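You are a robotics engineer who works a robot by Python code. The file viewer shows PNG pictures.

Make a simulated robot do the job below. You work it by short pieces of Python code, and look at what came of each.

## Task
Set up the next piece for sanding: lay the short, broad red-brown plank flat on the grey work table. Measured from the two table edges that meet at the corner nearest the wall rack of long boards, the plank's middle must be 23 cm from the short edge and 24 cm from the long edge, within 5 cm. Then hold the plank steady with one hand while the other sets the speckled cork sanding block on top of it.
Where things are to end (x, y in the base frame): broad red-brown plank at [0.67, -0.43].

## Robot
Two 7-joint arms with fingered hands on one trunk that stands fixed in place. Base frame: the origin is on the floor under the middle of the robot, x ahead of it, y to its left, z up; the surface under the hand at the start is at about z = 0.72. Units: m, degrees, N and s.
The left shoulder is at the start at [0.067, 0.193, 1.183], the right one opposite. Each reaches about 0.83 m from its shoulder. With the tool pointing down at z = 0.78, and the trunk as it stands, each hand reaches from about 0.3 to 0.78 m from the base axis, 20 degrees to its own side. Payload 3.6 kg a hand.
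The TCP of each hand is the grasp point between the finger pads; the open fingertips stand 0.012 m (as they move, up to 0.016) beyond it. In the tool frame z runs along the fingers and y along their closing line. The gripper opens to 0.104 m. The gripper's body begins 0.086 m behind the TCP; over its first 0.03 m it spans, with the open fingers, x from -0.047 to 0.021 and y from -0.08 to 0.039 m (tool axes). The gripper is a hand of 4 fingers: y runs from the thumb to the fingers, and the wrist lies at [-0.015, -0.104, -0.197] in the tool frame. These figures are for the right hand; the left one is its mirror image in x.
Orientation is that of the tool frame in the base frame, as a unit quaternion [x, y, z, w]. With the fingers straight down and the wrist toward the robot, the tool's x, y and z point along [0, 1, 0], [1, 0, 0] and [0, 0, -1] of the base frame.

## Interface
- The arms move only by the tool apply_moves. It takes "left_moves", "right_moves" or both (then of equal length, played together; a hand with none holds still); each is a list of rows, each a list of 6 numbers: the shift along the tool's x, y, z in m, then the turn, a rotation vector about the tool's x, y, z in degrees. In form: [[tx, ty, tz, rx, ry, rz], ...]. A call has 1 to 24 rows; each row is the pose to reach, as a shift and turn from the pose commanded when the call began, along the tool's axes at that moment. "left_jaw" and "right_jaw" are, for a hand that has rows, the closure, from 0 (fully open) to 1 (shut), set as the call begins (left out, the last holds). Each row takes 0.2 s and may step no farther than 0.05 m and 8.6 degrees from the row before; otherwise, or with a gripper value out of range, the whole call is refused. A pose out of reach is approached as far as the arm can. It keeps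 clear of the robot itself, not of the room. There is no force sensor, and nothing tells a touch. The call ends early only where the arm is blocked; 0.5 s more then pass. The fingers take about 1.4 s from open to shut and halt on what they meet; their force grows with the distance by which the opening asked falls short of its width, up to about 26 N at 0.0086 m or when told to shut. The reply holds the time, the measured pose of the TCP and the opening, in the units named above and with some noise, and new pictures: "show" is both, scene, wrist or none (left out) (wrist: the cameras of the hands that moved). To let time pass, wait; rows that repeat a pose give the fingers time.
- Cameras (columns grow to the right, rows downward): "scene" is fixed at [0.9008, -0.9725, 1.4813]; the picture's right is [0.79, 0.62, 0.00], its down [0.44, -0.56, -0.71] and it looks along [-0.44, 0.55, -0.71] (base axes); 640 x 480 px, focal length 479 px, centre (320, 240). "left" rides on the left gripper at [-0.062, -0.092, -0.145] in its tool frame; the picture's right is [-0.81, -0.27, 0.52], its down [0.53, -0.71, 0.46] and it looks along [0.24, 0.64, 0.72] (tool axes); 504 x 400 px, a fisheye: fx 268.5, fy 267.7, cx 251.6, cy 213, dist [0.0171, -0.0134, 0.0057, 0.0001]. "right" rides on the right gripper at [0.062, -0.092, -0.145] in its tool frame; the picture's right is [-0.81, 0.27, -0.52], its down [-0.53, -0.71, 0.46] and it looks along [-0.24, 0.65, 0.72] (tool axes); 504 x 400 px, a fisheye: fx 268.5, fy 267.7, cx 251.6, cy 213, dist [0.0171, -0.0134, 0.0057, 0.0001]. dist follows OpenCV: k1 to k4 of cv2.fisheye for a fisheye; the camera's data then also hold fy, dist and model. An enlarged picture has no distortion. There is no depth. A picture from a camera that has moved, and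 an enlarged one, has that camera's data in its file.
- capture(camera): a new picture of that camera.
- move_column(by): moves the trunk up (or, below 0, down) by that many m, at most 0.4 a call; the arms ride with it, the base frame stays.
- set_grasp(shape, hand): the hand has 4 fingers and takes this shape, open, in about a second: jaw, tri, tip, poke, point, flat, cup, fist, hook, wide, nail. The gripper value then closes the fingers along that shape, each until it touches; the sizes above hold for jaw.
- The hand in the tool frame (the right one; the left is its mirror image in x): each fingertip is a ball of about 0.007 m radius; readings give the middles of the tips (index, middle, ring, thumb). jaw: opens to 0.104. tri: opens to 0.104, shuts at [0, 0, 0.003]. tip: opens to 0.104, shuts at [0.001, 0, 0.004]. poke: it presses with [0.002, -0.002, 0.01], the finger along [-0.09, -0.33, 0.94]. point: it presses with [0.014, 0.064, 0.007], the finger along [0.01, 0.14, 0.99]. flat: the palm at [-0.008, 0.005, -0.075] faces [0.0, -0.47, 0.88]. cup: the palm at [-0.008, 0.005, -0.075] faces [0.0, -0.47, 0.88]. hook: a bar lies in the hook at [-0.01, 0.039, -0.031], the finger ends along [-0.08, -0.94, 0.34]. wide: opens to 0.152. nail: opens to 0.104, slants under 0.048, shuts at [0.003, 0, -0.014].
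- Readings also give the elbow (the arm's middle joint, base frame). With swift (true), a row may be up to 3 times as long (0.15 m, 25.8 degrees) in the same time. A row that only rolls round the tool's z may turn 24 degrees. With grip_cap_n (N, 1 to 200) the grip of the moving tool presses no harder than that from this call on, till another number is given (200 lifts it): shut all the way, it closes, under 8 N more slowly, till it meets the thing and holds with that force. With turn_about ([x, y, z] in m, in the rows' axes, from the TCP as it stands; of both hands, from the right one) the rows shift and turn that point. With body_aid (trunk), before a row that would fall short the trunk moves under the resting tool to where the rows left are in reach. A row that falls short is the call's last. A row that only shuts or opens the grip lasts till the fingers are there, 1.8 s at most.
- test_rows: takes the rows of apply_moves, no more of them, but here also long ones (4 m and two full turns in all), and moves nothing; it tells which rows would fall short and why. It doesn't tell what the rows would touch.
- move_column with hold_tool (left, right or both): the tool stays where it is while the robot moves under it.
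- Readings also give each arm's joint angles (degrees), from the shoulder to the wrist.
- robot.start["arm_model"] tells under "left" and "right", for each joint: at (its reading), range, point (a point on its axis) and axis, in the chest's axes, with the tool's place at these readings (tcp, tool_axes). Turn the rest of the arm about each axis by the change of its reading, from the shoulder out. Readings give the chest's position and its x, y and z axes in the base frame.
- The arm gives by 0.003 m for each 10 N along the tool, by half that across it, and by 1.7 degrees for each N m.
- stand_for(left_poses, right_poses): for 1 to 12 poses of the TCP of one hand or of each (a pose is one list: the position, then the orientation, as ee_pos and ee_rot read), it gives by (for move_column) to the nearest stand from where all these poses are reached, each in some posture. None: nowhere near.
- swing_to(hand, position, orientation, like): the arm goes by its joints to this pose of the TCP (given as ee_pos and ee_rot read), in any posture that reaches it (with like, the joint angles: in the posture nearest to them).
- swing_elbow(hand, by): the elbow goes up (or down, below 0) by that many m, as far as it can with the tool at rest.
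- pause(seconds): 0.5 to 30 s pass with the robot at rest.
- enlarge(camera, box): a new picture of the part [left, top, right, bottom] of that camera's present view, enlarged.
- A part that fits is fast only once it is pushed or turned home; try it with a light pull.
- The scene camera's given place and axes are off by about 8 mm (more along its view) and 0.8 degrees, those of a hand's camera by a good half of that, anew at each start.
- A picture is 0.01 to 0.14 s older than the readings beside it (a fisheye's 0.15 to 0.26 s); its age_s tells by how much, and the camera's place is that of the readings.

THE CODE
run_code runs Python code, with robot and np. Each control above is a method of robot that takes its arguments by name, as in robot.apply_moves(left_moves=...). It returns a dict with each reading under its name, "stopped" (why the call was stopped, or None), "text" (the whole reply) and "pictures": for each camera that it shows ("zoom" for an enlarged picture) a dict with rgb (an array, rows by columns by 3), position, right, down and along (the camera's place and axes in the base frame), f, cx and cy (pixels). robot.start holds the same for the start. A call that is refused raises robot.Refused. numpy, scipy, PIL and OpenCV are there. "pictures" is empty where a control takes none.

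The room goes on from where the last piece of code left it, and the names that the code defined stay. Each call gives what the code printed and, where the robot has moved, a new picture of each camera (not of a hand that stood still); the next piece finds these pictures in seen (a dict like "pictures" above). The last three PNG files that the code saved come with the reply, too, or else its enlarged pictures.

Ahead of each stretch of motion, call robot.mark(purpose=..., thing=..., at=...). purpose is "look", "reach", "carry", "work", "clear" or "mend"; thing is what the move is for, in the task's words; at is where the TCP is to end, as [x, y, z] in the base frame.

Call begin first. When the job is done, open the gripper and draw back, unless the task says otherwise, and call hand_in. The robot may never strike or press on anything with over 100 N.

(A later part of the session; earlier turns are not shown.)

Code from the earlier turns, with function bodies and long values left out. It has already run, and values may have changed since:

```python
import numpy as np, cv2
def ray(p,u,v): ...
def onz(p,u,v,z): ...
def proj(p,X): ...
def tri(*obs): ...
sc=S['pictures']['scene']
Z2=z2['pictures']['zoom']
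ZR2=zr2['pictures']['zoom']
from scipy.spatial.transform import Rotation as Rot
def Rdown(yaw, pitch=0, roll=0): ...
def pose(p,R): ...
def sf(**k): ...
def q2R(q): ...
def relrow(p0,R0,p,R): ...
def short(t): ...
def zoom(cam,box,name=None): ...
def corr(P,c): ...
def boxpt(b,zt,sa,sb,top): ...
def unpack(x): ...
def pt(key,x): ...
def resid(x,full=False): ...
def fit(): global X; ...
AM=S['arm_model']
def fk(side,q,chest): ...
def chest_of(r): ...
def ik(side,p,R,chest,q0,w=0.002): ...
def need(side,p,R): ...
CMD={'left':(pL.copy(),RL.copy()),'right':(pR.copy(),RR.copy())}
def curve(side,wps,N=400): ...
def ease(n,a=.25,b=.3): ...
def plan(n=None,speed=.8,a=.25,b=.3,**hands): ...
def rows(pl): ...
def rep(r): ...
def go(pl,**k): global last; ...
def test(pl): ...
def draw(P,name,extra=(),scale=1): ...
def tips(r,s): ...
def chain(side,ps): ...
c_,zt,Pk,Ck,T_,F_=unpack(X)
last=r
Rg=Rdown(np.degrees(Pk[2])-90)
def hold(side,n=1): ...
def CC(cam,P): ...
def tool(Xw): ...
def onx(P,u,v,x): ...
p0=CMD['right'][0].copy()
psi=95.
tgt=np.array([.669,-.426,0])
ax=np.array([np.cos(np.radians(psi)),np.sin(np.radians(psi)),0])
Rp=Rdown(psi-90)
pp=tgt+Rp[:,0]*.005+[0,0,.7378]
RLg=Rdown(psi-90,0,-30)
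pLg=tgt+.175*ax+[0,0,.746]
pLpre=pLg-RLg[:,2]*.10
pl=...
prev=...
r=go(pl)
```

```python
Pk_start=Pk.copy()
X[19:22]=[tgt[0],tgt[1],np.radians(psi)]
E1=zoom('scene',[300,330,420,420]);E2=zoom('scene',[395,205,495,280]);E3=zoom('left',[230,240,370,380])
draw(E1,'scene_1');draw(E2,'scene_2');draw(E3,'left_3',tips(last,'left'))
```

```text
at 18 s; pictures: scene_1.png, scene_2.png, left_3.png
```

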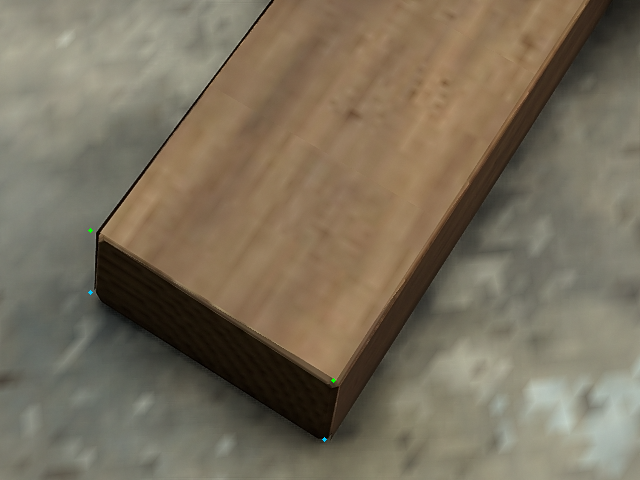

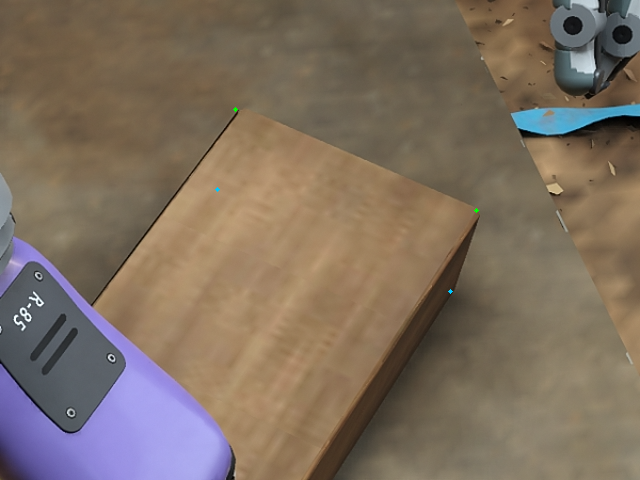

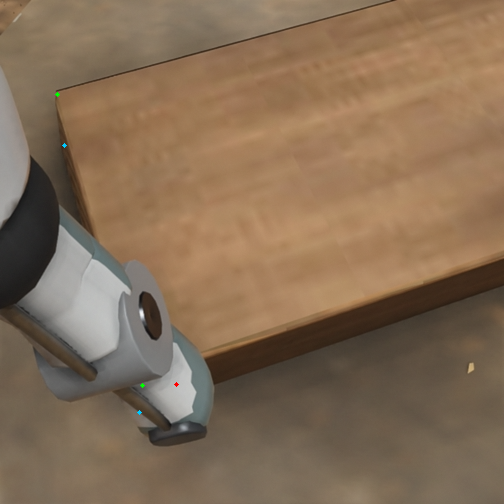

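```python
c_=unpack(X)[0];scC=CC('scene',sc)
sp,e=tri((scC,237.5,191),(CC('right',ZR2),47,317));print(sp,e)
d=(sp-F_[0]);d/=np.linalg.norm(d);print(d,np.degrees(np.arcsin(d[2])))
best=min(np.arange(.4,1,.005),key=lambda t:np.linalg.norm(proj(scC,F_[0]+t*d)-[80,174.5]));print(best,F_[0]+best*d,proj(scC,F_[0]+best*d))
BE=np.array([F_[0]+t*d+w*(F_[1]-F_[0]) for t in np.linspace(0,best,60) for w in (0,.5,1)])
gb0=F_[3];gb1=onz(scC,205,146.5,gb0[2]);print('grey beam far end',gb1)
GB=np.array([gb0+(gb1-gb0)*t+w*np.array([-.032,-.03,0]) for t in np.linspace(0,1,40) for w in (0,1)])
def segd(P,a,b):
    t=np.clip((P-a)@(b-a)/((b-a)@(b-a)),0,1);return np.linalg.norm(P-a-t[:,None]*(b-a),axis=1).min()
def jac(side,q,chest):
    p,R,_=fk(side,q,chest);J=np.zeros((6,7))
    for i in range(7):
        dq=np.array(q,float);dq[i]+=.01;a,B,_=fk(side,dq,chest)
        J[:,i]=np.r_[a-p,Rot.from_matrix(B@R.T).as_rotvec()]/.01
    return p,R,J
def track(side,q,poses,chest):
    q=np.array(q,float);out=[];lo,hi=np.array(AM[side]['range']).T
    for P,R in poses:
        for it in range(8):
            p,B,J=jac(side,q,chest);e=np.r_[P-p,Rot.from_matrix(R@B.T).as_rotvec()]
            q=np.clip(q+np.linalg.pinv(J)@e*(.5 if it<4 else 1),lo,hi)
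        p,B,pts=fk(side,q,chest);out.append((q.copy(),np.linalg.norm(p-P),pts))
    return out
def swing(side,q,by,chest):
    q=np.array(q,float);P,R,pts=fk(side,q,chest);z0=pts[3][2];lo,hi=np.array(AM[side]['range']).T
    for k in range(200):
        p,B,J=jac(side,q,chest);n=np.linalg.svd(J)[2][-1]
        if (fk(side,q+n,chest)[2][3][2]-fk(side,q,chest)[2][3][2])*by<0:n=-n
        q2=q+n+np.linalg.pinv(J)@np.r_[P-p,Rot.from_matrix(R@B.T).as_rotvec()]
        if (q2<lo).any() or (q2>hi).any(): break
        q=q2
        if abs(fk(side,q,chest)[2][3][2]-z0)>=abs(by):break
    return q
def show(out,step=2):
    for q,e,pts in out[::step]+[out[-1]]:
        print(np.round(q),round(e,3),'elb',pts[3],'wr',pts[5],'clear fore %.3f upper %.3f grey %.3f'%(segd(BE,pts[3],pts[5]),segd(BE,pts[1],pts[3]),segd(GB,pts[3],pts[5])))
ch=chest_of(last);qR=last['right_joint angles']
Rc=Rdown(np.degrees(Ck[2])-180);pc=np.array([Ck[0],Ck[1],zt+.017])+Rc[:,0]*.008
plc=plan(right=[(pp+[-.003,-.003,.06],Rp),([.56,-.56,.84],Rdown(-16)),(pc+[0,0,.075],Rc),(pc,Rc)])
show(track('right',qR,plc['right'],ch))
for by in (.04,.08):
    q=swing('right',qR,by,ch);print(by,np.round(q),fk('right',q,ch)[2][3]);show(track('right',q,plc['right'],ch),4)
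```

```text
[ 0.2895 -0.4801  0.8512] [np.float64(0.0), np.float64(0.0)]
[-0.69   -0.6963  0.1978] 11.405752939825533
0.6300000000000002 [ 0.0818 -0.6898  0.9107] [ 78.7743 176.0986]
grey beam far end [ 0.041  -0.3626  0.7918]
[-27. 122.  46.  71. 110. -36.   1.] 0.0 elb [ 0.2866 -0.4444  1.0226] wr [ 0.5658 -0.4451  0.9461] clear fore 0.165 upper 0.167 grey 0.259
[-20. 122.  47.  71. 110. -42.   0.] 0.0 elb [ 0.2763 -0.4469  1.0401] wr [ 0.5625 -0.4484  0.9967] clear fore 0.188 upper 0.181 grey 0.271
[-10. 113.  43.  76. 103. -48.   7.] 0.0 elb [ 0.2303 -0.4711  1.0426] wr [ 0.5188 -0.4892  1.0262] clear fore 0.181 upper 0.177 grey 0.258
[  0. 104.  40.  78.  93. -55.  13.] 0.0 elb [ 0.1855 -0.4907  1.024 ] wr [ 0.4718 -0.5319  1.0364] clear fore 0.154 upper 0.154 grey 0.233
[  9.  92.  41.  81.  81. -64.  16.] 0.0 elb [ 0.1445 -0.5031  0.9834] wr [ 0.4212 -0.5708  1.0347] clear fore 0.112 upper 0.112 grey 0.193
[ 14.  81.  47.  82.  69. -74.  15.] 0.0 elb [ 0.1145 -0.5037  0.9331] wr [ 0.3697 -0.6065  1.0231] clear fore 0.070 upper 0.076 grey 0.141
[ 12.  74.  48.  82.  64. -71.  14.] 0.0 elb [ 0.0969 -0.4982  0.9005] wr [ 0.3482 -0.6214  0.9747] clear fore 0.041 upper 0.074 grey 0.109
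[ 12.  72.  43.  82.  63. -65.  15.] 0.0 elb [ 0.092  -0.4953  0.8894] wr [ 0.3482 -0.6214  0.9374] clear fore 0.026 upper 0.078 grey 0.098
[ 12.  72.  43.  82.  63. -65.  15.] 0.0 elb [ 0.0914 -0.4949  0.8877] wr [ 0.3482 -0.6214  0.9308] clear fore 0.023 upper 0.078 grey 0.097
0.04 [-17. 131.  22.  72. 136. -24. -11.] [ 0.3028 -0.4199  1.061 ]
[-17. 131.  22.  71. 136. -26. -12.] 0.0 elb [ 0.3025 -0.4192  1.0634] wr [ 0.5658 -0.4451  0.9461] clear fore 0.190 upper 0.204 grey 0.307
[  4. 127.  10.  76. 131. -33.  -4.] 0.0 elb [ 0.2451 -0.4382  1.1056] wr [ 0.5188 -0.4892  1.0262] clear fore 0.232 upper 0.231 grey 0.322
[ 29. 122. -18.  81. 125. -33.   6.] 0.0 elb [ 0.1664 -0.4611  1.1174] wr [ 0.4212 -0.5708  1.0347] clear fore 0.217 upper 0.241 grey 0.273
[ 39. 119. -40.  82. 123. -23.  11.] 0.0 elb [ 0.1342 -0.4738  1.1022] wr [ 0.3482 -0.6214  0.9747] clear fore 0.158 upper 0.231 grey 0.187
[ 33. 116. -39.  82. 121. -18.  13.] 0.0 elb [ 0.1463 -0.4808  1.0834] wr [ 0.3482 -0.6214  0.9308] clear fore 0.128 upper 0.212 grey 0.144
0.08 [-14. 138.   9.  72. 164. -20. -30.] [ 0.3174 -0.396   1.0823]
[-14. 139.   8.  71. 164. -22. -30.] 0.0 elb [ 0.3172 -0.3944  1.0854] wr [ 0.5658 -0.4451  0.9461] clear fore 0.200 upper 0.223 grey 0.331
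[  4. 138.  -5.  76. 162. -27. -24.] 0.0 elb [ 0.2654 -0.404   1.1371] wr [ 0.5188 -0.4892  1.0262] clear fore 0.247 upper 0.255 grey 0.343
[ 21. 134. -28.  81. 162. -24. -18.] 0.0 elb [ 0.2018 -0.4252  1.1549] wr [ 0.4212 -0.5708  1.0347] clear fore 0.232 upper 0.267 grey 0.273
[ 26. 127. -42.  82. 162. -16. -17.] 0.0 elb [ 0.1721 -0.4522  1.1302] wr [ 0.3482 -0.6214  0.9747] clear fore 0.167 upper 0.251 grey 0.187
[ 21. 123. -40.  82. 161. -11. -17.] 0.0 elb [ 0.1796 -0.4641  1.1059] wr [ 0.3482 -0.6214  0.9308] clear fore 0.137 upper 0.231 grey 0.144
at 18 s; pictures: none, as the robot has not moved
```

```python
pLg=np.array([.671,-.426,0])+.175*ax+[0,0,.746]
robot.mark(purpose='reach',thing='speckled cork sanding block',at=[float(v) for v in pc])
r=robot.swing_elbow(hand='right',by=.04);last=r;rep(r)
robot.mark(purpose='reach',thing='broad red-brown plank',at=[float(v) for v in pLg])
r=robot.set_grasp(shape='wide',hand='left');last=r;rep(r)
ch=chest_of(last);qR=last['right_joint angles']
print(CMD['right'][0],CMD['left'][0])
plc=plan(right=[(pp+[-.003,-.003,.06],Rp),([.56,-.55,.855],Rdown(-14)),([.455,-.66,.84],Rdown(-32))])
show(track('right',qR,plc['right'],ch),3)
print(robot.test_rows(right_moves=[[0,0,0,0,0,0]],left_moves=[[0,0,0,0,0,0]])['text'])
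```

```text
left [ 0.65   -0.1996  0.8323] err [ 0.0006  0.0023 -0.0003] rot [-0.1  0.1 -0.1] w 0.1038 q [118.9, -2.2, -68.9, 72.7, 42.1, -71.6, 86.2] elbow [0.4158, 0.1513, 0.9205]
right [ 0.67   -0.42    0.7418] err [0.0014 0.001  0.004 ] rot [-0.6 -0.   0.1] w 0.0875 q [-19.0, 128.9, 26.6, 71.6, 128.4, -25.7, -7.2] elbow [0.3002, -0.4269, 1.0521]
t 18.9 stopped None chest [0.095, -0.001, 0.9804]
left [ 0.65   -0.1996  0.8325] err [ 0.0006  0.0023 -0.0001] rot [-0.1  0.1 -0.1] w 0.1504 q [118.9, -2.2, -68.9, 72.7, 42.1, -71.6, 86.2] elbow [0.4158, 0.1513, 0.9205]
right [ 0.67   -0.42    0.7418] err [0.0014 0.001  0.004 ] rot [-0.7 -0.1  0.1] w 0.0875 q [-19.0, 128.9, 26.7, 71.7, 128.2, -25.8, -7.1] elbow [0.3002, -0.4269, 1.0521]
t 19.8 stopped None chest [0.0951, -0.001, 0.9803]
[ 0.6686 -0.421   0.7378] [ 0.6494 -0.2019  0.8326]
[-18. 129.  26.  72. 128. -28.  -7.] 0.0 elb [ 0.2985 -0.4278  1.0571] wr [ 0.5658 -0.4451  0.9472] clear fore 0.188 upper 0.197 grey 0.298
[ -2. 126.  20.  75. 125. -37.  -3.] 0.0 elb [ 0.2567 -0.4414  1.0918] wr [ 0.5372 -0.47    1.026 ] clear fore 0.228 upper 0.220 grey 0.315
[ 21. 118.   2.  80. 116. -41.   7.] 0.0 elb [ 0.1852 -0.4686  1.0979] wr [ 0.4639 -0.532   1.0518] clear fore 0.223 upper 0.223 grey 0.301
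[ 44. 115. -23.  81. 111. -42.  12.] 0.0 elb [ 0.127  -0.4806  1.0923] wr [ 0.3907 -0.5915  1.0478] clear fore 0.203 upper 0.222 grey 0.271
[ 51. 116. -34.  80. 111. -40.  13.] 0.0 elb [ 0.1093 -0.4809  1.0926] wr [ 0.3586 -0.6174  1.0373] clear fore 0.192 upper 0.224 grey 0.250
[ 51. 116. -34.  80. 111. -40.  13.] 0.0 elb [ 0.1093 -0.4809  1.0926] wr [ 0.3586 -0.6174  1.0373] clear fore 0.192 upper 0.224 grey 0.250
every row is in reach
left fingertips at the last pose, as now bent (base frame): [[0.733, -0.193, 0.846], [0.731, -0.178, 0.836], [0.73, -0.162, 0.831], [0.568, -0.201, 0.844]]
right fingertips at the last pose, as now bent (base frame): [[0.719, -0.413, 0.733], [0.715, -0.429, 0.733], [0.716, -0.445, 0.737], [0.615, -0.427, 0.735]]
at 20 s; pictures: scene, left
```

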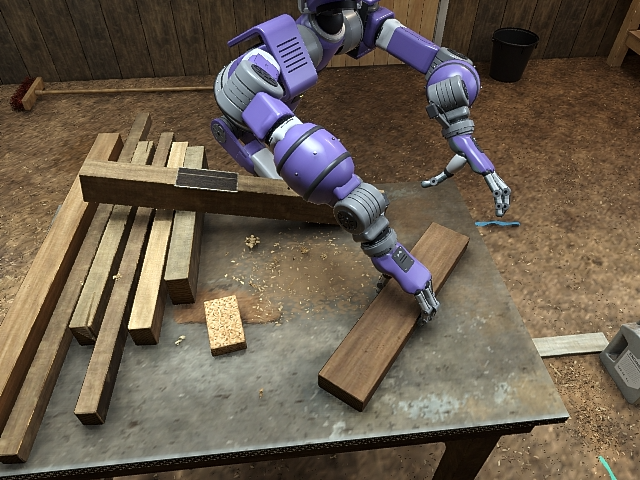

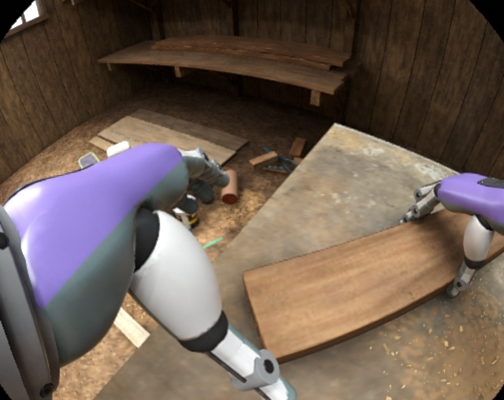

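```python
pr=[CMD['right']]*2+plc['right']
n=len(pr)
pll=plan(n=n,left=[(pLg,RLg)],a=.3,b=.4)['left']
pl={'right':pr,'left':pll}
t=robot.test_rows(**rows(pl));print(n,t['text'])
if 'every row is in reach' in t['text']:
    robot.mark(purpose='reach',thing='speckled cork sanding block',at=[float(v) for v in pc])
    r=go(pl,right_jaw=.06,left_jaw=.14);print(r['left_fingertips'],r['right_fingertips'])
```

```text
15 every row is in reach
left fingertips at the last pose, as now bent (base frame): [[0.739, -0.242, 0.759], [0.738, -0.228, 0.75], [0.736, -0.212, 0.744], [0.574, -0.251, 0.757]]
right fingertips at the last pose, as now bent (base frame): [[0.501, -0.684, 0.835], [0.487, -0.695, 0.835], [0.478, -0.708, 0.839], [0.409, -0.633, 0.837]]
left [ 0.658  -0.2519  0.7458] err [ 0.0023 -0.0002 -0.0002] rot [-0.1  0.1 -0.1] w 0.1291 q [121.0, -10.6, -88.4, 57.2, 46.8, -54.4, 95.0] elbow [0.4077, 0.1073, 0.9214]
right [ 0.4541 -0.6622  0.8381] err [-0.0009 -0.0022 -0.0019] rot [-0.   0.3 -0.2] w 0.144 q [50.4, 116.1, -33.4, 79.4, 113.3, -39.2, 11.1] elbow [0.1074, -0.4787, 1.0928]
t 24.1 stopped None chest [0.0951, 0.0004, 0.9801]
[[-0.0056, 0.072, -0.0046], [0.011, 0.0717, -0.0038], [0.0277, 0.0722, -0.0081], [-0.0009, -0.0725, -0.0059]] [[0.0057, 0.0784, -0.01], [-0.0104, 0.0792, -0.0104], [-0.0263, 0.0786, -0.0125], [0.0001, -0.0786, -0.0114]]
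at 24 s; pictures: scene, right, left
```

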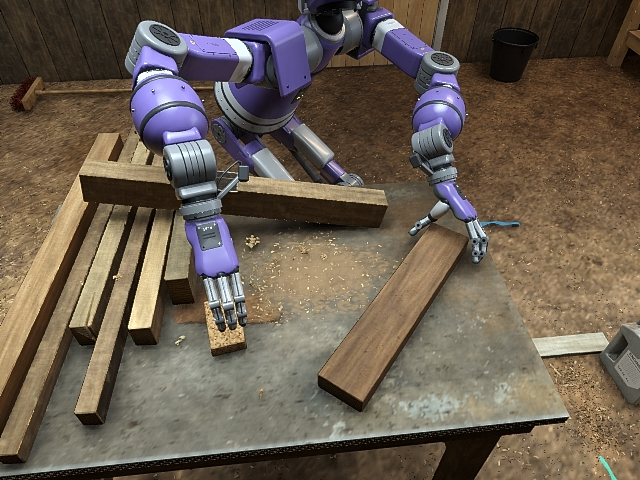

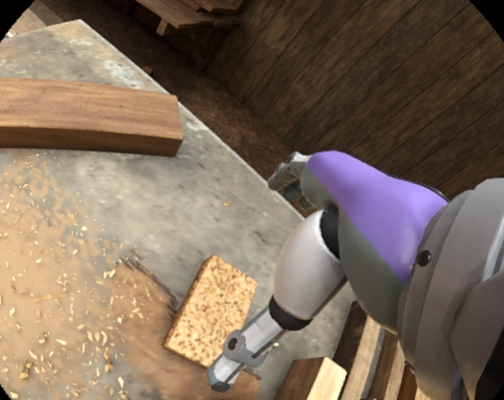

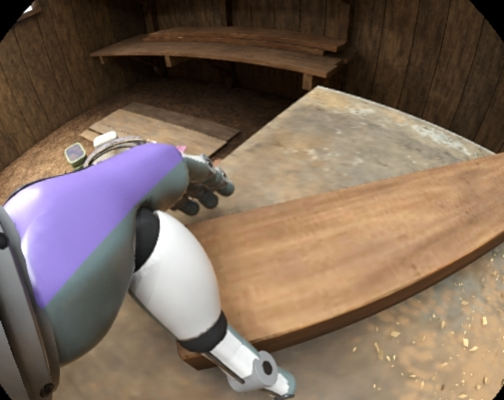

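```python
X[19:22]=[.671,-.426,np.radians(psi)]
G1=zoom('right',[150,240,290,380]);draw(G1,'right_1',tips(last,'right'))
G2=zoom('scene',[395,195,505,280]);draw(G2,'scene_2',tips(last,'left'))
G3=zoom('right',[120,70,220,170]);draw(G3,'right_3')
```

```text
at 24 s; pictures: right_1.png, scene_2.png, right_3.png
```

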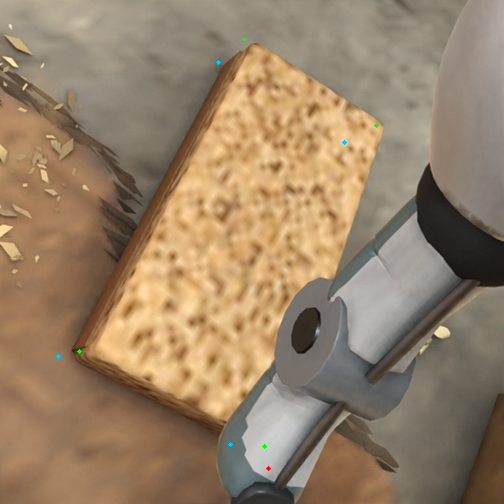

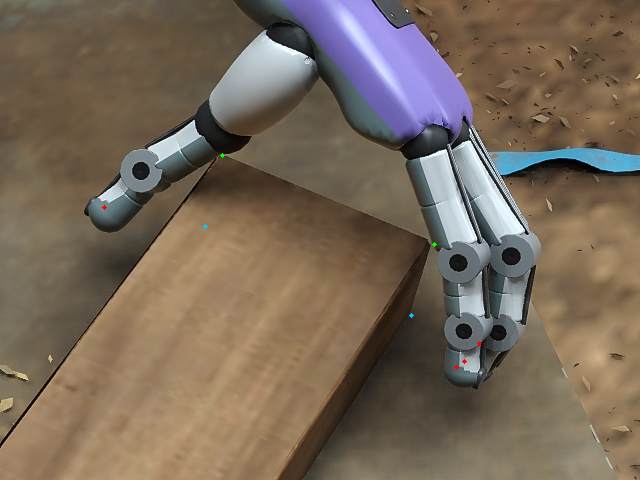

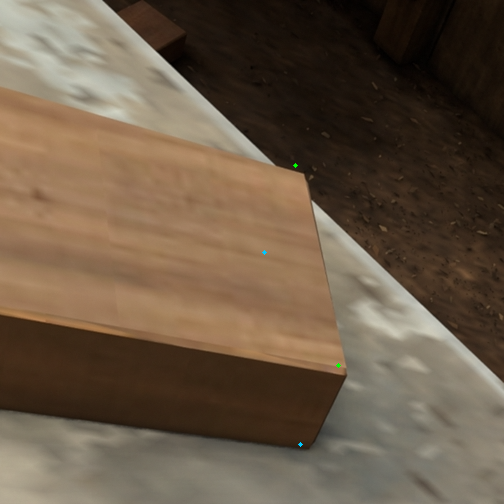

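```python
G1c=CC('right',G1);Z2c=CC('scene',Z2)
a1=tri((G1c,251,41),(Z2c,382,323));a2=tri((G1c,385,124),(Z2c,243,357));a3=tri((G1c,86,355),(Z2c,342,140));print(a1,a2,a3)
cs=[onz(G1c,u,v,zt+Ck[5]) for u,v in [(251,41),(385,124),(86,355)]];cc=(cs[1]+cs[2])/2;print(cs,cc,Ck[:2])
cc=.7*cc[:2]+.3*Ck[:2]
pc=np.array([cc[0],cc[1],zt+.017])+Rc[:,0]*.008;print(pc)
pl=plan(n=9,a=.25,b=.5,right=[(pc+[0,0,.05],Rc),(pc,Rc)],left=[(pLg+[-.002,0,0],RLg)])
show(track('right',last['right_joint angles'],pl['right'],chest_of(last)),4)
t=robot.test_rows(**rows(pl));print(t['text'])
if 'every row is in reach' in t['text']:
    robot.mark(purpose='reach',thing='speckled cork sanding block',at=[float(v) for v in pc])
    r=go(pl,left_jaw=1.0);print(r['left_fingertips'],r['right_fingertips'])
```

```text
(array([ 0.5   , -0.6814,  0.743 ]), [np.float64(0.0014), np.float64(0.0014)]) (array([ 0.4658, -0.7326,  0.7438]), [np.float64(0.0012), np.float64(0.0012)]) (array([ 0.41  , -0.6197,  0.7419]), [np.float64(0.001), np.float64(0.001)])
[array([ 0.4997, -0.6833,  0.7414]), array([ 0.4656, -0.7352,  0.7414]), array([ 0.4093, -0.6205,  0.7414])] [ 0.4374 -0.6778  0.7414] [ 0.438  -0.6749]
[ 0.4421 -0.6704  0.7336]
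[ 50. 116. -35.  80. 113. -38.  12.] 0.0 elb [ 0.111  -0.4789  1.094 ] wr [ 0.3567 -0.6184  1.0311] clear fore 0.189 upper 0.226 grey 0.244
[ 48. 113. -41.  82. 109. -29.  18.] 0.0 elb [ 0.1175 -0.4864  1.0749] wr [ 0.3477 -0.6235  0.9653] clear fore 0.143 upper 0.205 grey 0.177
[ 44. 110. -41.  81. 106. -25.  20.] 0.0 elb [ 0.1248 -0.4913  1.0598] wr [ 0.3477 -0.6235  0.9308] clear fore 0.119 upper 0.189 grey 0.143
[ 44. 110. -41.  81. 106. -25.  20.] 0.0 elb [ 0.1248 -0.4913  1.0598] wr [ 0.3477 -0.6235  0.9308] clear fore 0.119 upper 0.189 grey 0.143
every row is in reach
left fingertips at the last pose, as now bent (base frame): [[0.727, -0.247, 0.752], [0.726, -0.233, 0.743], [0.726, -0.216, 0.738], [0.582, -0.254, 0.75]]
right fingertips at the last pose, as now bent (base frame): [[0.509, -0.711, 0.744], [0.5, -0.725, 0.744], [0.491, -0.738, 0.746], [0.376, -0.626, 0.745]]
left [ 0.6542 -0.2505  0.7457] err [ 0.0005  0.0012 -0.0003] rot [-0.  -0.2 -0. ] w 0.0919 q [121.1, -10.3, -88.3, 58.0, 46.7, -54.8, 95.3] elbow [0.4089, 0.108, 0.9218]
right [ 0.4403 -0.67    0.7337] err [-0.0018  0.0004  0.0001] rot [-0.2  0.  -0.1] w 0.144 q [44.3, 110.5, -41.1, 81.5, 105.7, -24.3, 20.3] elbow [0.1246, -0.4912, 1.0613]
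t 26.3 stopped None chest [0.0947, 0.0006, 0.98]
[[-0.0054, 0.049, 0.0047], [0.0113, 0.0469, 0.0047], [0.0266, 0.0475, 0.0], [0.0004, -0.0608, 0.0004]] [[0.0057, 0.0784, -0.01], [-0.0104, 0.0792, -0.0104], [-0.0263, 0.0786, -0.0125], [0.0001, -0.0786, -0.0114]]
at 26 s; pictures: scene, right, left
```

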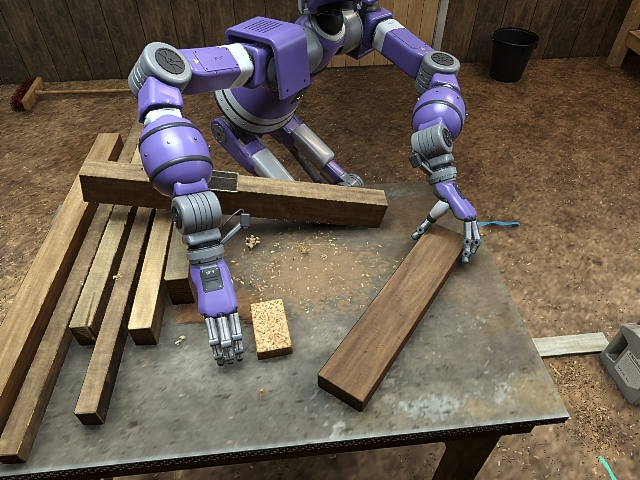

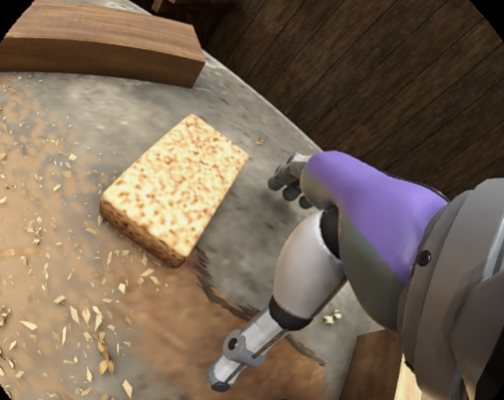

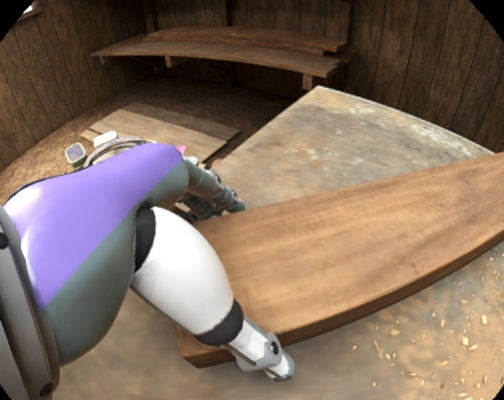

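```python
H1=zoom('right',[90,105,260,275],'h1');H2=zoom('scene',[200,280,320,370],'h2');H3=zoom('scene',[395,195,505,280],'h3')
print(last['text'])
```

```text
time_s: 26.3
left_ee_pos: [0.6542, -0.2505, 0.7457]
left_ee_rot: [0.652, 0.712, -0.176, 0.192]
left_width: 0.0919
left_shape: wide
left_fingertips: [[-0.0054, 0.049, 0.0047], [0.0113, 0.0469, 0.0047], [0.0266, 0.0475, 0.0], [0.0004, -0.0608, 0.0004]]
left_joint angles: [121.1, -10.3, -88.3, 58.0, 46.7, -54.8, 95.3]
left_elbow: [0.4089, 0.108, 0.9218]
right_ee_pos: [0.4403, -0.67, 0.7337]
right_ee_rot: [0.885, 0.466, 0.001, 0.001]
right_width: 0.144
right_shape: wide
right_fingertips: [[0.0057, 0.0784, -0.01], [-0.0104, 0.0792, -0.0104], [-0.0263, 0.0786, -0.0125], [0.0001, -0.0786, -0.0114]]
right_joint angles: [44.3, 110.5, -41.1, 81.5, 105.7, -24.3, 20.3]
right_elbow: [0.1246, -0.4912, 1.0613]
left joints allow a turn about the tool's z of: [40.0, -20.0]
right joints allow a turn about the tool's z of: [0.0, -60.0]
trunk travel left (down, up): [-0.195, 0.341]
chest position: [0.0947, 0.0006, 0.98]
chest axes: [[0.7697, -0.0001, -0.6384], [0.0, 1.0, -0.0001], [0.6384, 0.0001, 0.7697]]
at 26 s; pictures: h1.png, h2.png, h3.png
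```

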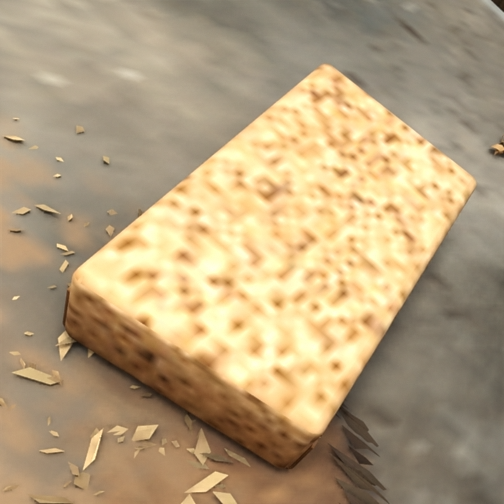

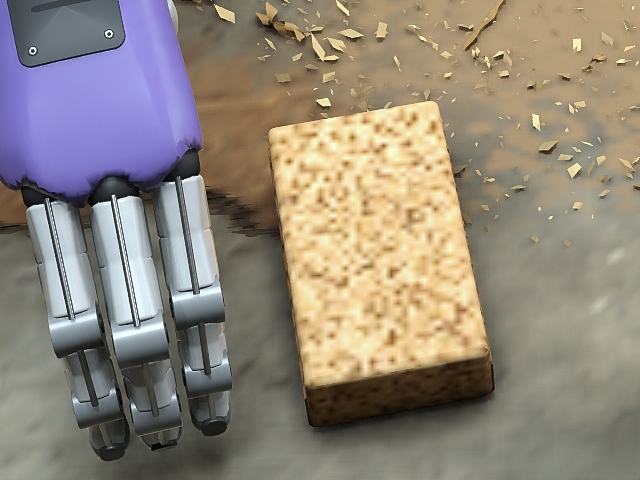

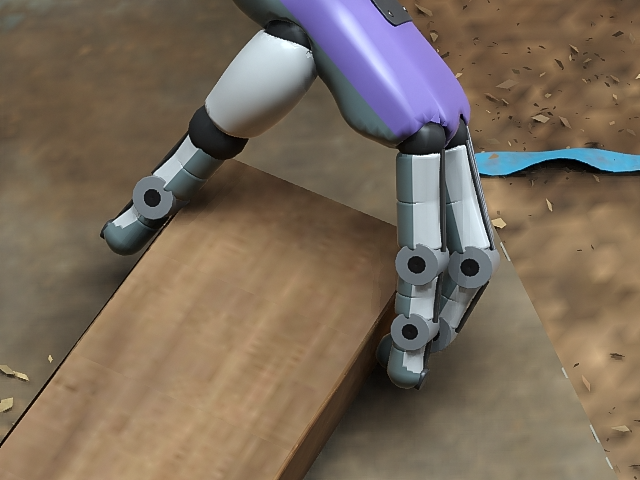

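```python
H1c=CC('right',H1);H2c=CC('scene',H2)
prs=[((326,62),(490,347)),((478,181),(305,387)),((316,439),(268,128)),((70,276),(439,99))]
K=[]
for a,b in prs:
    x,e=tri((H1c,*a),(H2c,*b));K.append(x);print(x,e,onz(H1c,*a,zt+Ck[5]),onz(H2c,*b,zt+Ck[5]))
K=np.array(K);cc=K.mean(0);dv=(K[0]+K[1]-K[2]-K[3])/2;hd=np.degrees(np.arctan2(dv[1],dv[0]))
print(cc,hd,np.linalg.norm(dv),'in tool',Rc.T@(cc-CMD['right'][0]))
print('bottom',tri((H1c,284,471),(H1c,284,471))[0] if 0 else onz(H1c,284,471,zt))
a=robot.capture(camera='scene')['pictures']['scene']['rgb'].astype(int);print(np.abs(a-seen['scene']['rgb'].astype(int))[290:370,240:300].mean())
```

```text
[ 0.5703 -0.6367  0.7437] [np.float64(0.002), np.float64(0.002)] [ 0.5717 -0.6394  0.7414] [ 0.5702 -0.6338  0.7414]
[ 0.5332 -0.6854  0.7428] [np.float64(0.0013), np.float64(0.0013)] [ 0.5337 -0.6877  0.7414] [ 0.5333 -0.684   0.7414]
[ 0.4472 -0.6172  0.7415] [np.float64(0.0015), np.float64(0.0015)] [ 0.4462 -0.6184  0.7414] [ 0.4482 -0.6161  0.7414]
[ 0.4859 -0.5691  0.7413] [np.float64(0.0018), np.float64(0.0018)] [ 0.4848 -0.5707  0.7414] [ 0.4866 -0.5674  0.7414]
[ 0.5091 -0.6271  0.7423] -38.542848590413506 0.10894841755023728 in tool [ 0.0736  0.0306 -0.0088]
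bottom [ 0.4466 -0.6188  0.7166]
0.7744444444444445
at 26 s; pictures: none, as the robot has not moved
```

```python
X[25:28]=[cc[0],cc[1]-.001,np.radians(hd+180)]
Rc2=Rdown(hd);pc2=np.array([cc[0],cc[1]-.001,zt+.017])+Rc2[:,0]*.008
p0=CMD['right'][0]
pl=plan(n=7,a=.3,b=.45,right=[(p0+Rc@[.028,.02,-.022],Rdown(-36)),(pc2+Rc@[-.012,-.002,-.016],Rdown(-38.2)),(pc2,Rc2)])
for p,R in pl['right']: print(p,R.T@(cc-p))
t=robot.test_rows(**rows(pl));print(t['text'])
if 'every row is in reach' in t['text']:
    robot.mark(purpose='mend',thing='speckled cork sanding block',at=[float(v) for v in pc2])
    r=go(pl)
```

```text
[ 0.4478 -0.6694  0.7394] [ 0.0697  0.0263 -0.0029]
[ 0.4616 -0.6648  0.7511] [0.0583 0.017  0.0087]
[ 0.4802 -0.655   0.7554] [0.0396 0.0068 0.0131]
[ 0.4963 -0.6403  0.7529] [0.0182 0.0021 0.0106]
[ 0.5083 -0.6279  0.747 ] [0.0011 0.0001 0.0047]
[ 0.5128 -0.6233  0.7376] [-0.0052 -0.0005 -0.0047]
[ 0.5141 -0.6219  0.7336] [-0.0072 -0.0006 -0.0088]
every row is in reach
right fingertips at the last pose, as now bent (base frame): [[0.578, -0.667, 0.744], [0.568, -0.681, 0.744], [0.558, -0.693, 0.746], [0.451, -0.574, 0.745]]
left [ 0.6558 -0.2508  0.7467] err [0.0021 0.0009 0.0007] rot [ 0.2 -0.2 -0.1] w 0.0947 q [121.3, -10.4, -88.1, 57.8, 47.0, -54.8, 95.0] elbow [0.4089, 0.108, 0.9218]
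right [ 0.5124 -0.6209  0.7331] err [-0.0017  0.001  -0.0005] rot [ 0.2 -0.2  0. ] w 0.144 q [15.6, 117.3, -16.1, 82.7, 94.1, -24.6, 47.7] elbow [0.1901, -0.4749, 1.0786]
t 28.0 stopped None chest [0.0946, -0.0003, 0.9784]
at 28 s; pictures: scene, right
```

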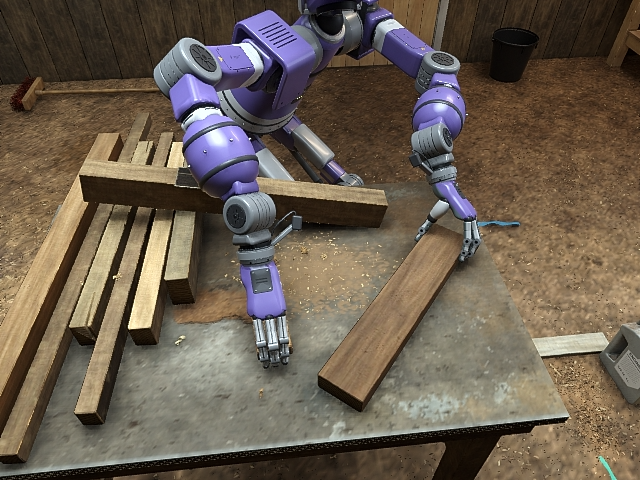

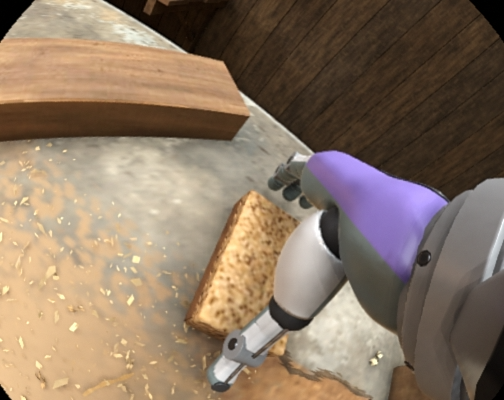

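```python
robot.mark(purpose='reach',thing='speckled cork sanding block',at=[float(v) for v in pc2])
r=go(hold('right'),right_jaw=1.0,grip_cap_n=15);print(r['right_fingertips'],r['left_fingertips'])
J1=zoom('right',[170,170,330,400]);draw(J1,'right_1',tips(last,'right'));J2=zoom('scene',[225,290,325,380],'j2')
```

```text
left [ 0.6558 -0.2508  0.7468] err [0.0021 0.0009 0.0008] rot [-0.  -0.  -0.1] w 0.0947 q [121.3, -10.5, -88.1, 57.6, 47.0, -54.9, 95.0] elbow [0.4076, 0.1065, 0.9236]
right [ 0.513  -0.6213  0.735 ] err [-0.0011  0.0006  0.0014] rot [-0.1 -0.  -0.2] w 0.1133 q [15.9, 117.3, -16.4, 82.8, 93.8, -24.4, 47.9] elbow [0.1912, -0.4759, 1.0794]
t 29.7 stopped None chest [0.0945, -0.0002, 0.9784]
[[0.0057, 0.0624, 0.0025], [-0.0111, 0.0546, 0.0044], [-0.0271, 0.0554, 0.0], [0.001, -0.0717, -0.0053]] [[-0.0063, 0.0461, 0.0045], [0.0112, 0.046, 0.0037], [0.0272, 0.0459, 0.0007], [-0.0002, -0.0525, 0.0032]]
at 30 s; pictures: scene, right, right_1.png, j2.png
```

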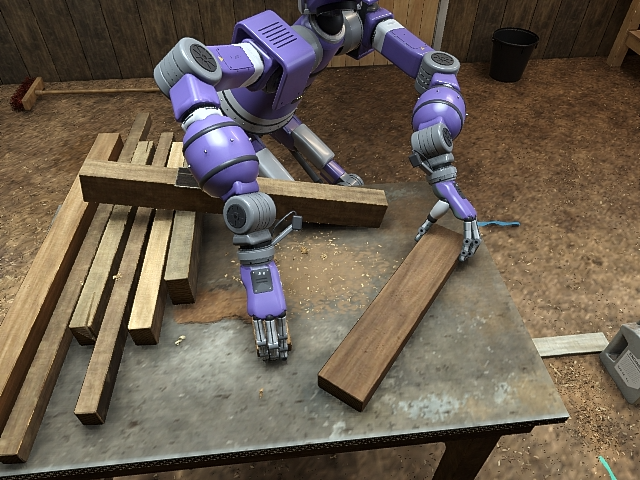

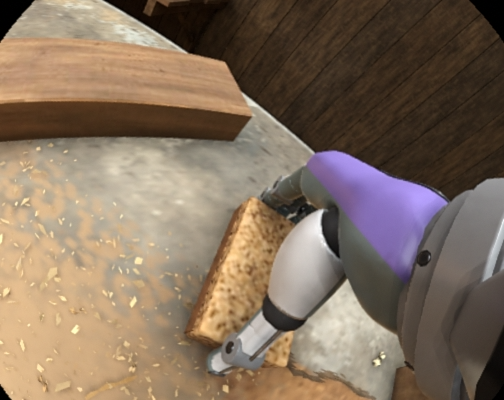

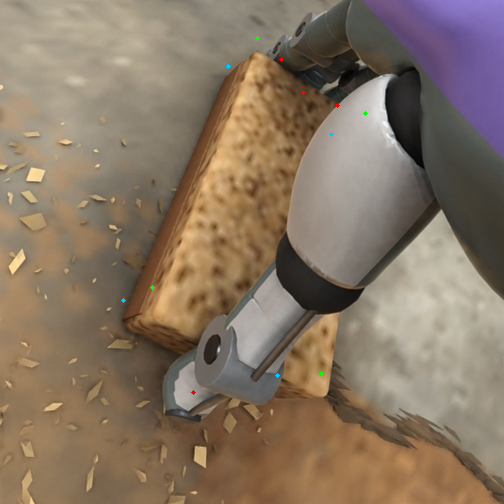

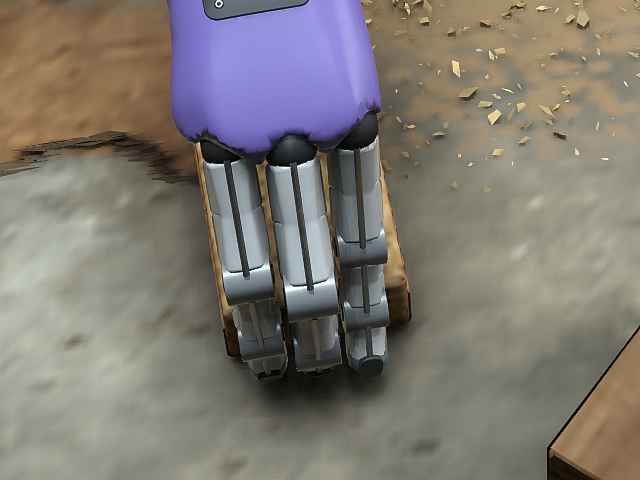

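```python
robot.mark(purpose='carry',thing='speckled cork sanding block',at=[.68,-.45,.774])
p0=CMD['right'][0].copy()
r=go({'right':[(p0+[0,0,h],Rc2) for h in (.002,.007,.016,.027,.036,.040)]});print(r['right_fingertips'],r['left_fingertips'])
J1=zoom('right',[170,170,330,400],'j1');J2=zoom('scene',[215,280,335,370],'j2')
```

```text
left [ 0.6561 -0.2509  0.7469] err [0.0024 0.0008 0.0009] rot [ 0.   0.1 -0.3] w 0.0944 q [121.3, -10.5, -88.1, 57.6, 47.0, -55.0, 95.1] elbow [0.4094, 0.105, 0.924]
right [ 0.5122 -0.6221  0.7751] err [-0.0019 -0.0002  0.0015] rot [ 0.  -0.1 -0.1] w 0.118 q [23.2, 117.8, -17.3, 82.7, 98.4, -30.4, 41.4] elbow [0.1745, -0.4712, 1.0901]
t 31.3 stopped None chest [0.0946, -0.0004, 0.9784]
[[0.0066, 0.0615, 0.0027], [-0.0109, 0.0531, 0.004], [-0.028, 0.0541, -0.0001], [0.001, -0.07, -0.0049]] [[-0.0058, 0.0447, 0.005], [0.0112, 0.046, 0.0037], [0.0272, 0.0459, 0.0007], [-0.0005, -0.054, 0.0028]]
at 31 s; pictures: scene, right, j1.png, j2.png
```

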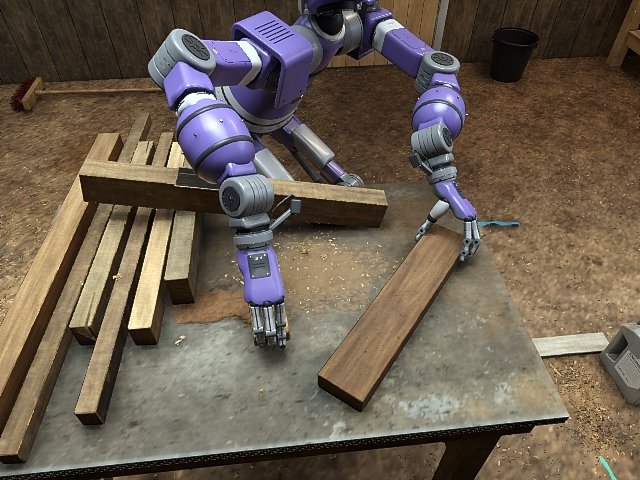

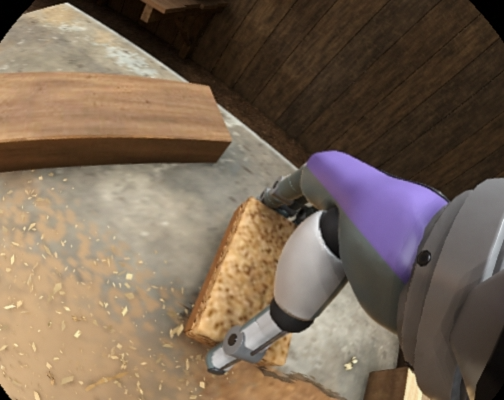

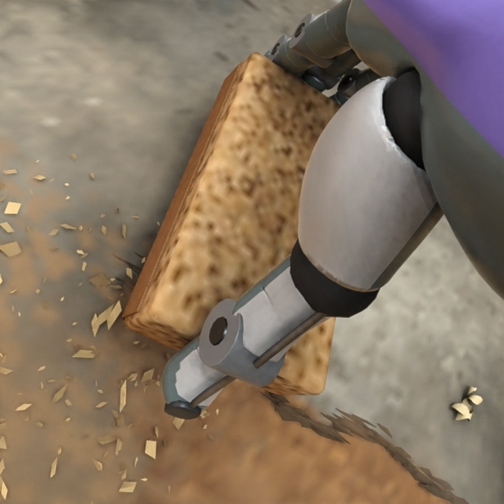

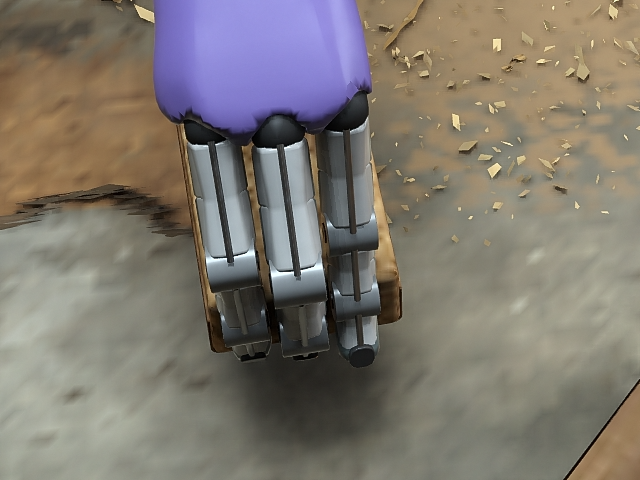

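```python
pT=np.array(last['right_ee_pos']);RT=q2R(last['right_ee_rot']);J1c=CC('right',J1)
cs=np.array([tool(onz(J1c,u,v,pT[2]+.007)) for u,v in [(255,50),(155,316),(326,399)]]);print(cs)
off=(cs[0]+cs[2])/2;dv=cs[0]-cs[1];dyaw=np.degrees(np.arctan2(dv[0],dv[1]));print(off,dyaw)
Rs=Rdown(psi-180-dyaw)
cset=np.array([.670,-.426,0])-.025*ax
ps=cset-Rs@np.r_[off[:2],0]+[0,0,pc2[2]+Pk[5]-.0008];print(ps)
pl=plan(n=15,a=.25,b=.5,right=[([.565,-.57,.802],Rdown(-52)),(ps+[-.012,-.012,.028],Rdown(psi-177-dyaw)),(ps,Rs)])
for p,R in pl['right']: print(p)
show(track('right',last['right_joint angles'],pl['right'],chest_of(last)),3)
test(pl)
```

```text
[[ 0.0225  0.0504 -0.0071]
 [ 0.0203 -0.0581 -0.007 ]
 [-0.0406 -0.0581 -0.0069]]
[-0.0091 -0.0039 -0.007 ] 1.1597300530213637
[ 0.6815 -0.4542  0.7716]
[ 0.5194 -0.6164  0.7774]
[ 0.5294 -0.6062  0.7849]
[ 0.5445 -0.5907  0.7952]
[ 0.5629 -0.5721  0.8019]
[ 0.5803 -0.5547  0.802 ]
[ 0.5969 -0.5381  0.8019]
[ 0.6131 -0.522   0.8017]
[ 0.6292 -0.5061  0.8014]
[ 0.6439 -0.4915  0.801 ]
[ 0.6569 -0.4787  0.8004]
[ 0.6683 -0.4673  0.7997]
[ 0.6755 -0.4602  0.7906]
[ 0.6786 -0.457   0.7808]
[ 0.6806 -0.4551  0.7744]
[ 0.6815 -0.4542  0.7716]
[ 21. 120. -16.  83.  98. -30.  46.] 0.0 elb [ 0.184  -0.468   1.0963] wr [ 0.4297 -0.561   0.9747] clear fore 0.179 upper 0.222 grey 0.229
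[ 10. 132.  -9.  84.  98. -35.  68.] 0.0 elb [ 0.2388 -0.4263  1.1305] wr [ 0.4861 -0.4999  0.9992] clear fore 0.218 upper 0.248 grey 0.303
[ -4. 145.  -1.  76. 106. -45.  85.] 0.0 elb [ 0.3062 -0.3737  1.1301] wr [ 0.5575 -0.4324  0.999 ] clear fore 0.237 upper 0.253 grey 0.370
[-16. 147.  14.  61. 108. -62.  95.] 0.022 elb [ 0.3461 -0.3571  1.0901] wr [ 0.6153 -0.3992  0.9922] clear fore 0.236 upper 0.233 grey 0.371
[-27. 147.  29.  50. 100. -72.  99.] 0.029 elb [ 0.3677 -0.3511  1.048 ] wr [ 0.6459 -0.3814  0.9739] clear fore 0.213 upper 0.206 grey 0.351
[-30. 147.  35.  48.  96. -74.  99.] 0.022 elb [ 0.3726 -0.349   1.0357] wr [ 0.6527 -0.3718  0.9664] clear fore 0.204 upper 0.198 grey 0.346
15 rows: every row is in reach
right fingertips at the last pose, as now bent (base frame): [[0.691, -0.516, 0.77], [0.673, -0.509, 0.768], [0.656, -0.511, 0.772], [0.677, -0.386, 0.777]]
at 31 s; pictures: scene
```

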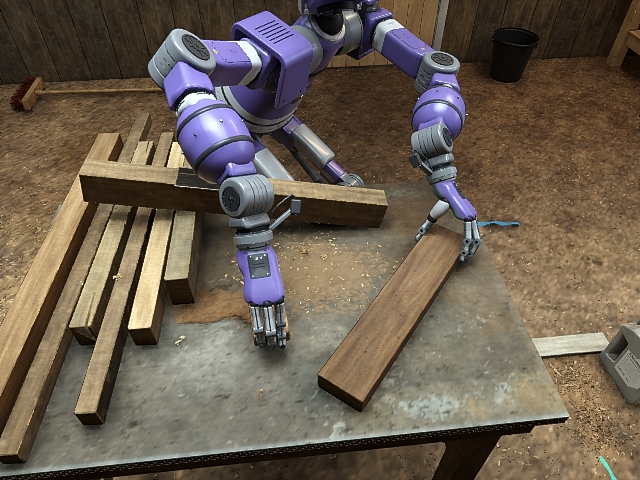

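```python
robot.mark(purpose='carry',thing='speckled cork sanding block',at=[float(v) for v in ps])
r=go(pl);print(r['right_fingertips'],r['left_fingertips'])
X[25:28]=[cset[0],cset[1],np.radians(psi)]
E=[boxpt(X[25:31],zt+Pk[5],a,b,t) for a in (1,-1) for b in (1,-1) for t in (0,1)]
K1=zoom('scene',[330,260,450,350]);K2=zoom('left',[340,110,504,280]);K3=zoom('right',[170,170,330,400],'k3')
draw(K1,'scene_1',E);draw(K2,'left_2',E)
```

```text
left [ 0.656  -0.2503  0.7471] err [0.0023 0.0014 0.0011] rot [ 0.1 -0.  -0.3] w 0.0942 q [121.3, -10.5, -88.0, 57.6, 47.1, -55.0, 94.9] elbow [0.4068, 0.107, 0.9213]
right [ 0.6802 -0.4552  0.7766] err [-0.0013 -0.001   0.005 ] rot [0.3 0.2 0.1] w 0.1181 q [-32.3, 146.6, 43.7, 47.7, 88.8, -78.0, 98.5] elbow [0.3764, -0.3461, 1.0277]
t 34.6 stopped None chest [0.0942, -0.0002, 0.9783]
[[0.0066, 0.0615, 0.0027], [-0.0109, 0.0531, 0.004], [-0.0272, 0.0547, -0.0003], [0.0003, -0.0699, -0.0049]] [[-0.0058, 0.0447, 0.005], [0.0098, 0.046, 0.004], [0.0272, 0.0458, 0.0014], [-0.0005, -0.0553, 0.0027]]
at 35 s; pictures: scene, right, k3.png, scene_1.png, left_2.png
```

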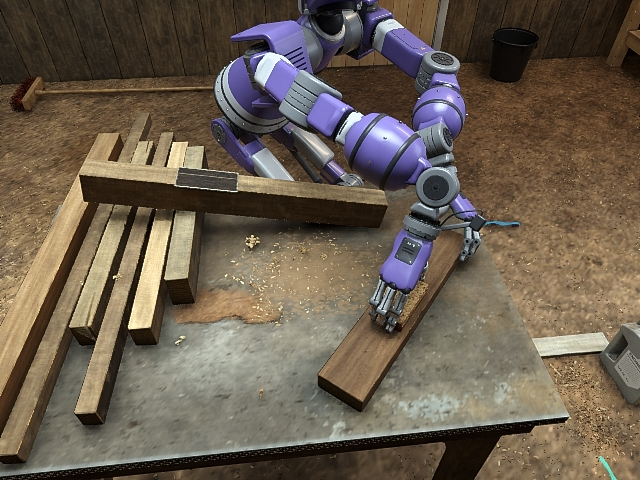

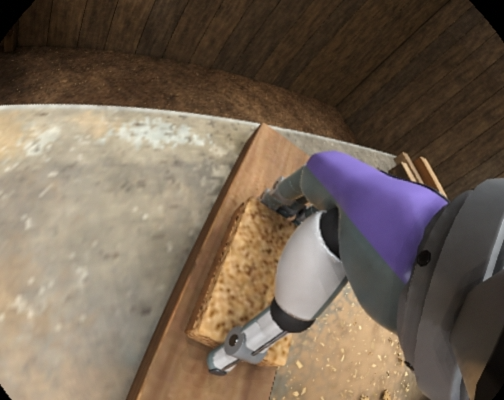

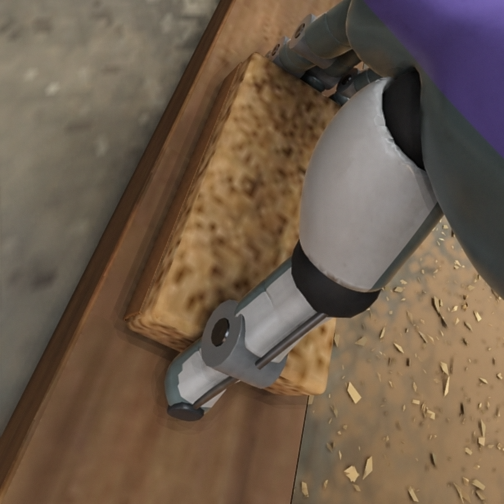

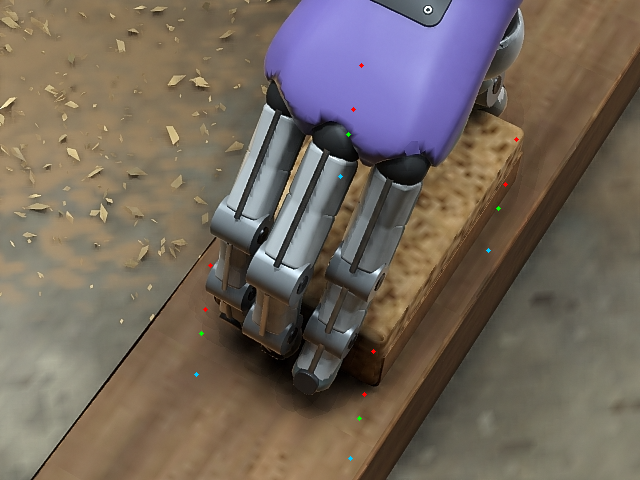

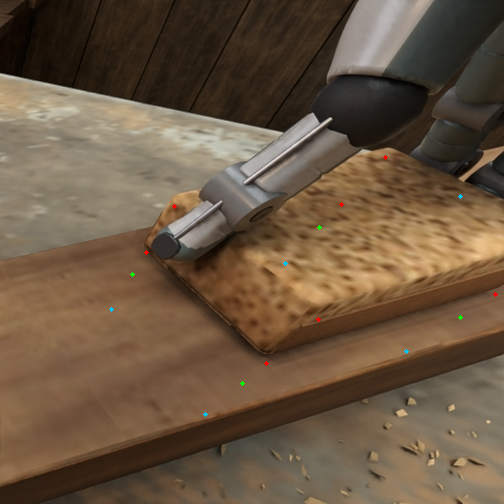

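```python
K2=zoom('left',[380,170,465,245],'k2');K1=zoom('scene',[375,285,440,340],'k1')
K2c=CC('left',K2)
```

```text
at 35 s; pictures: k2.png, k1.png
```

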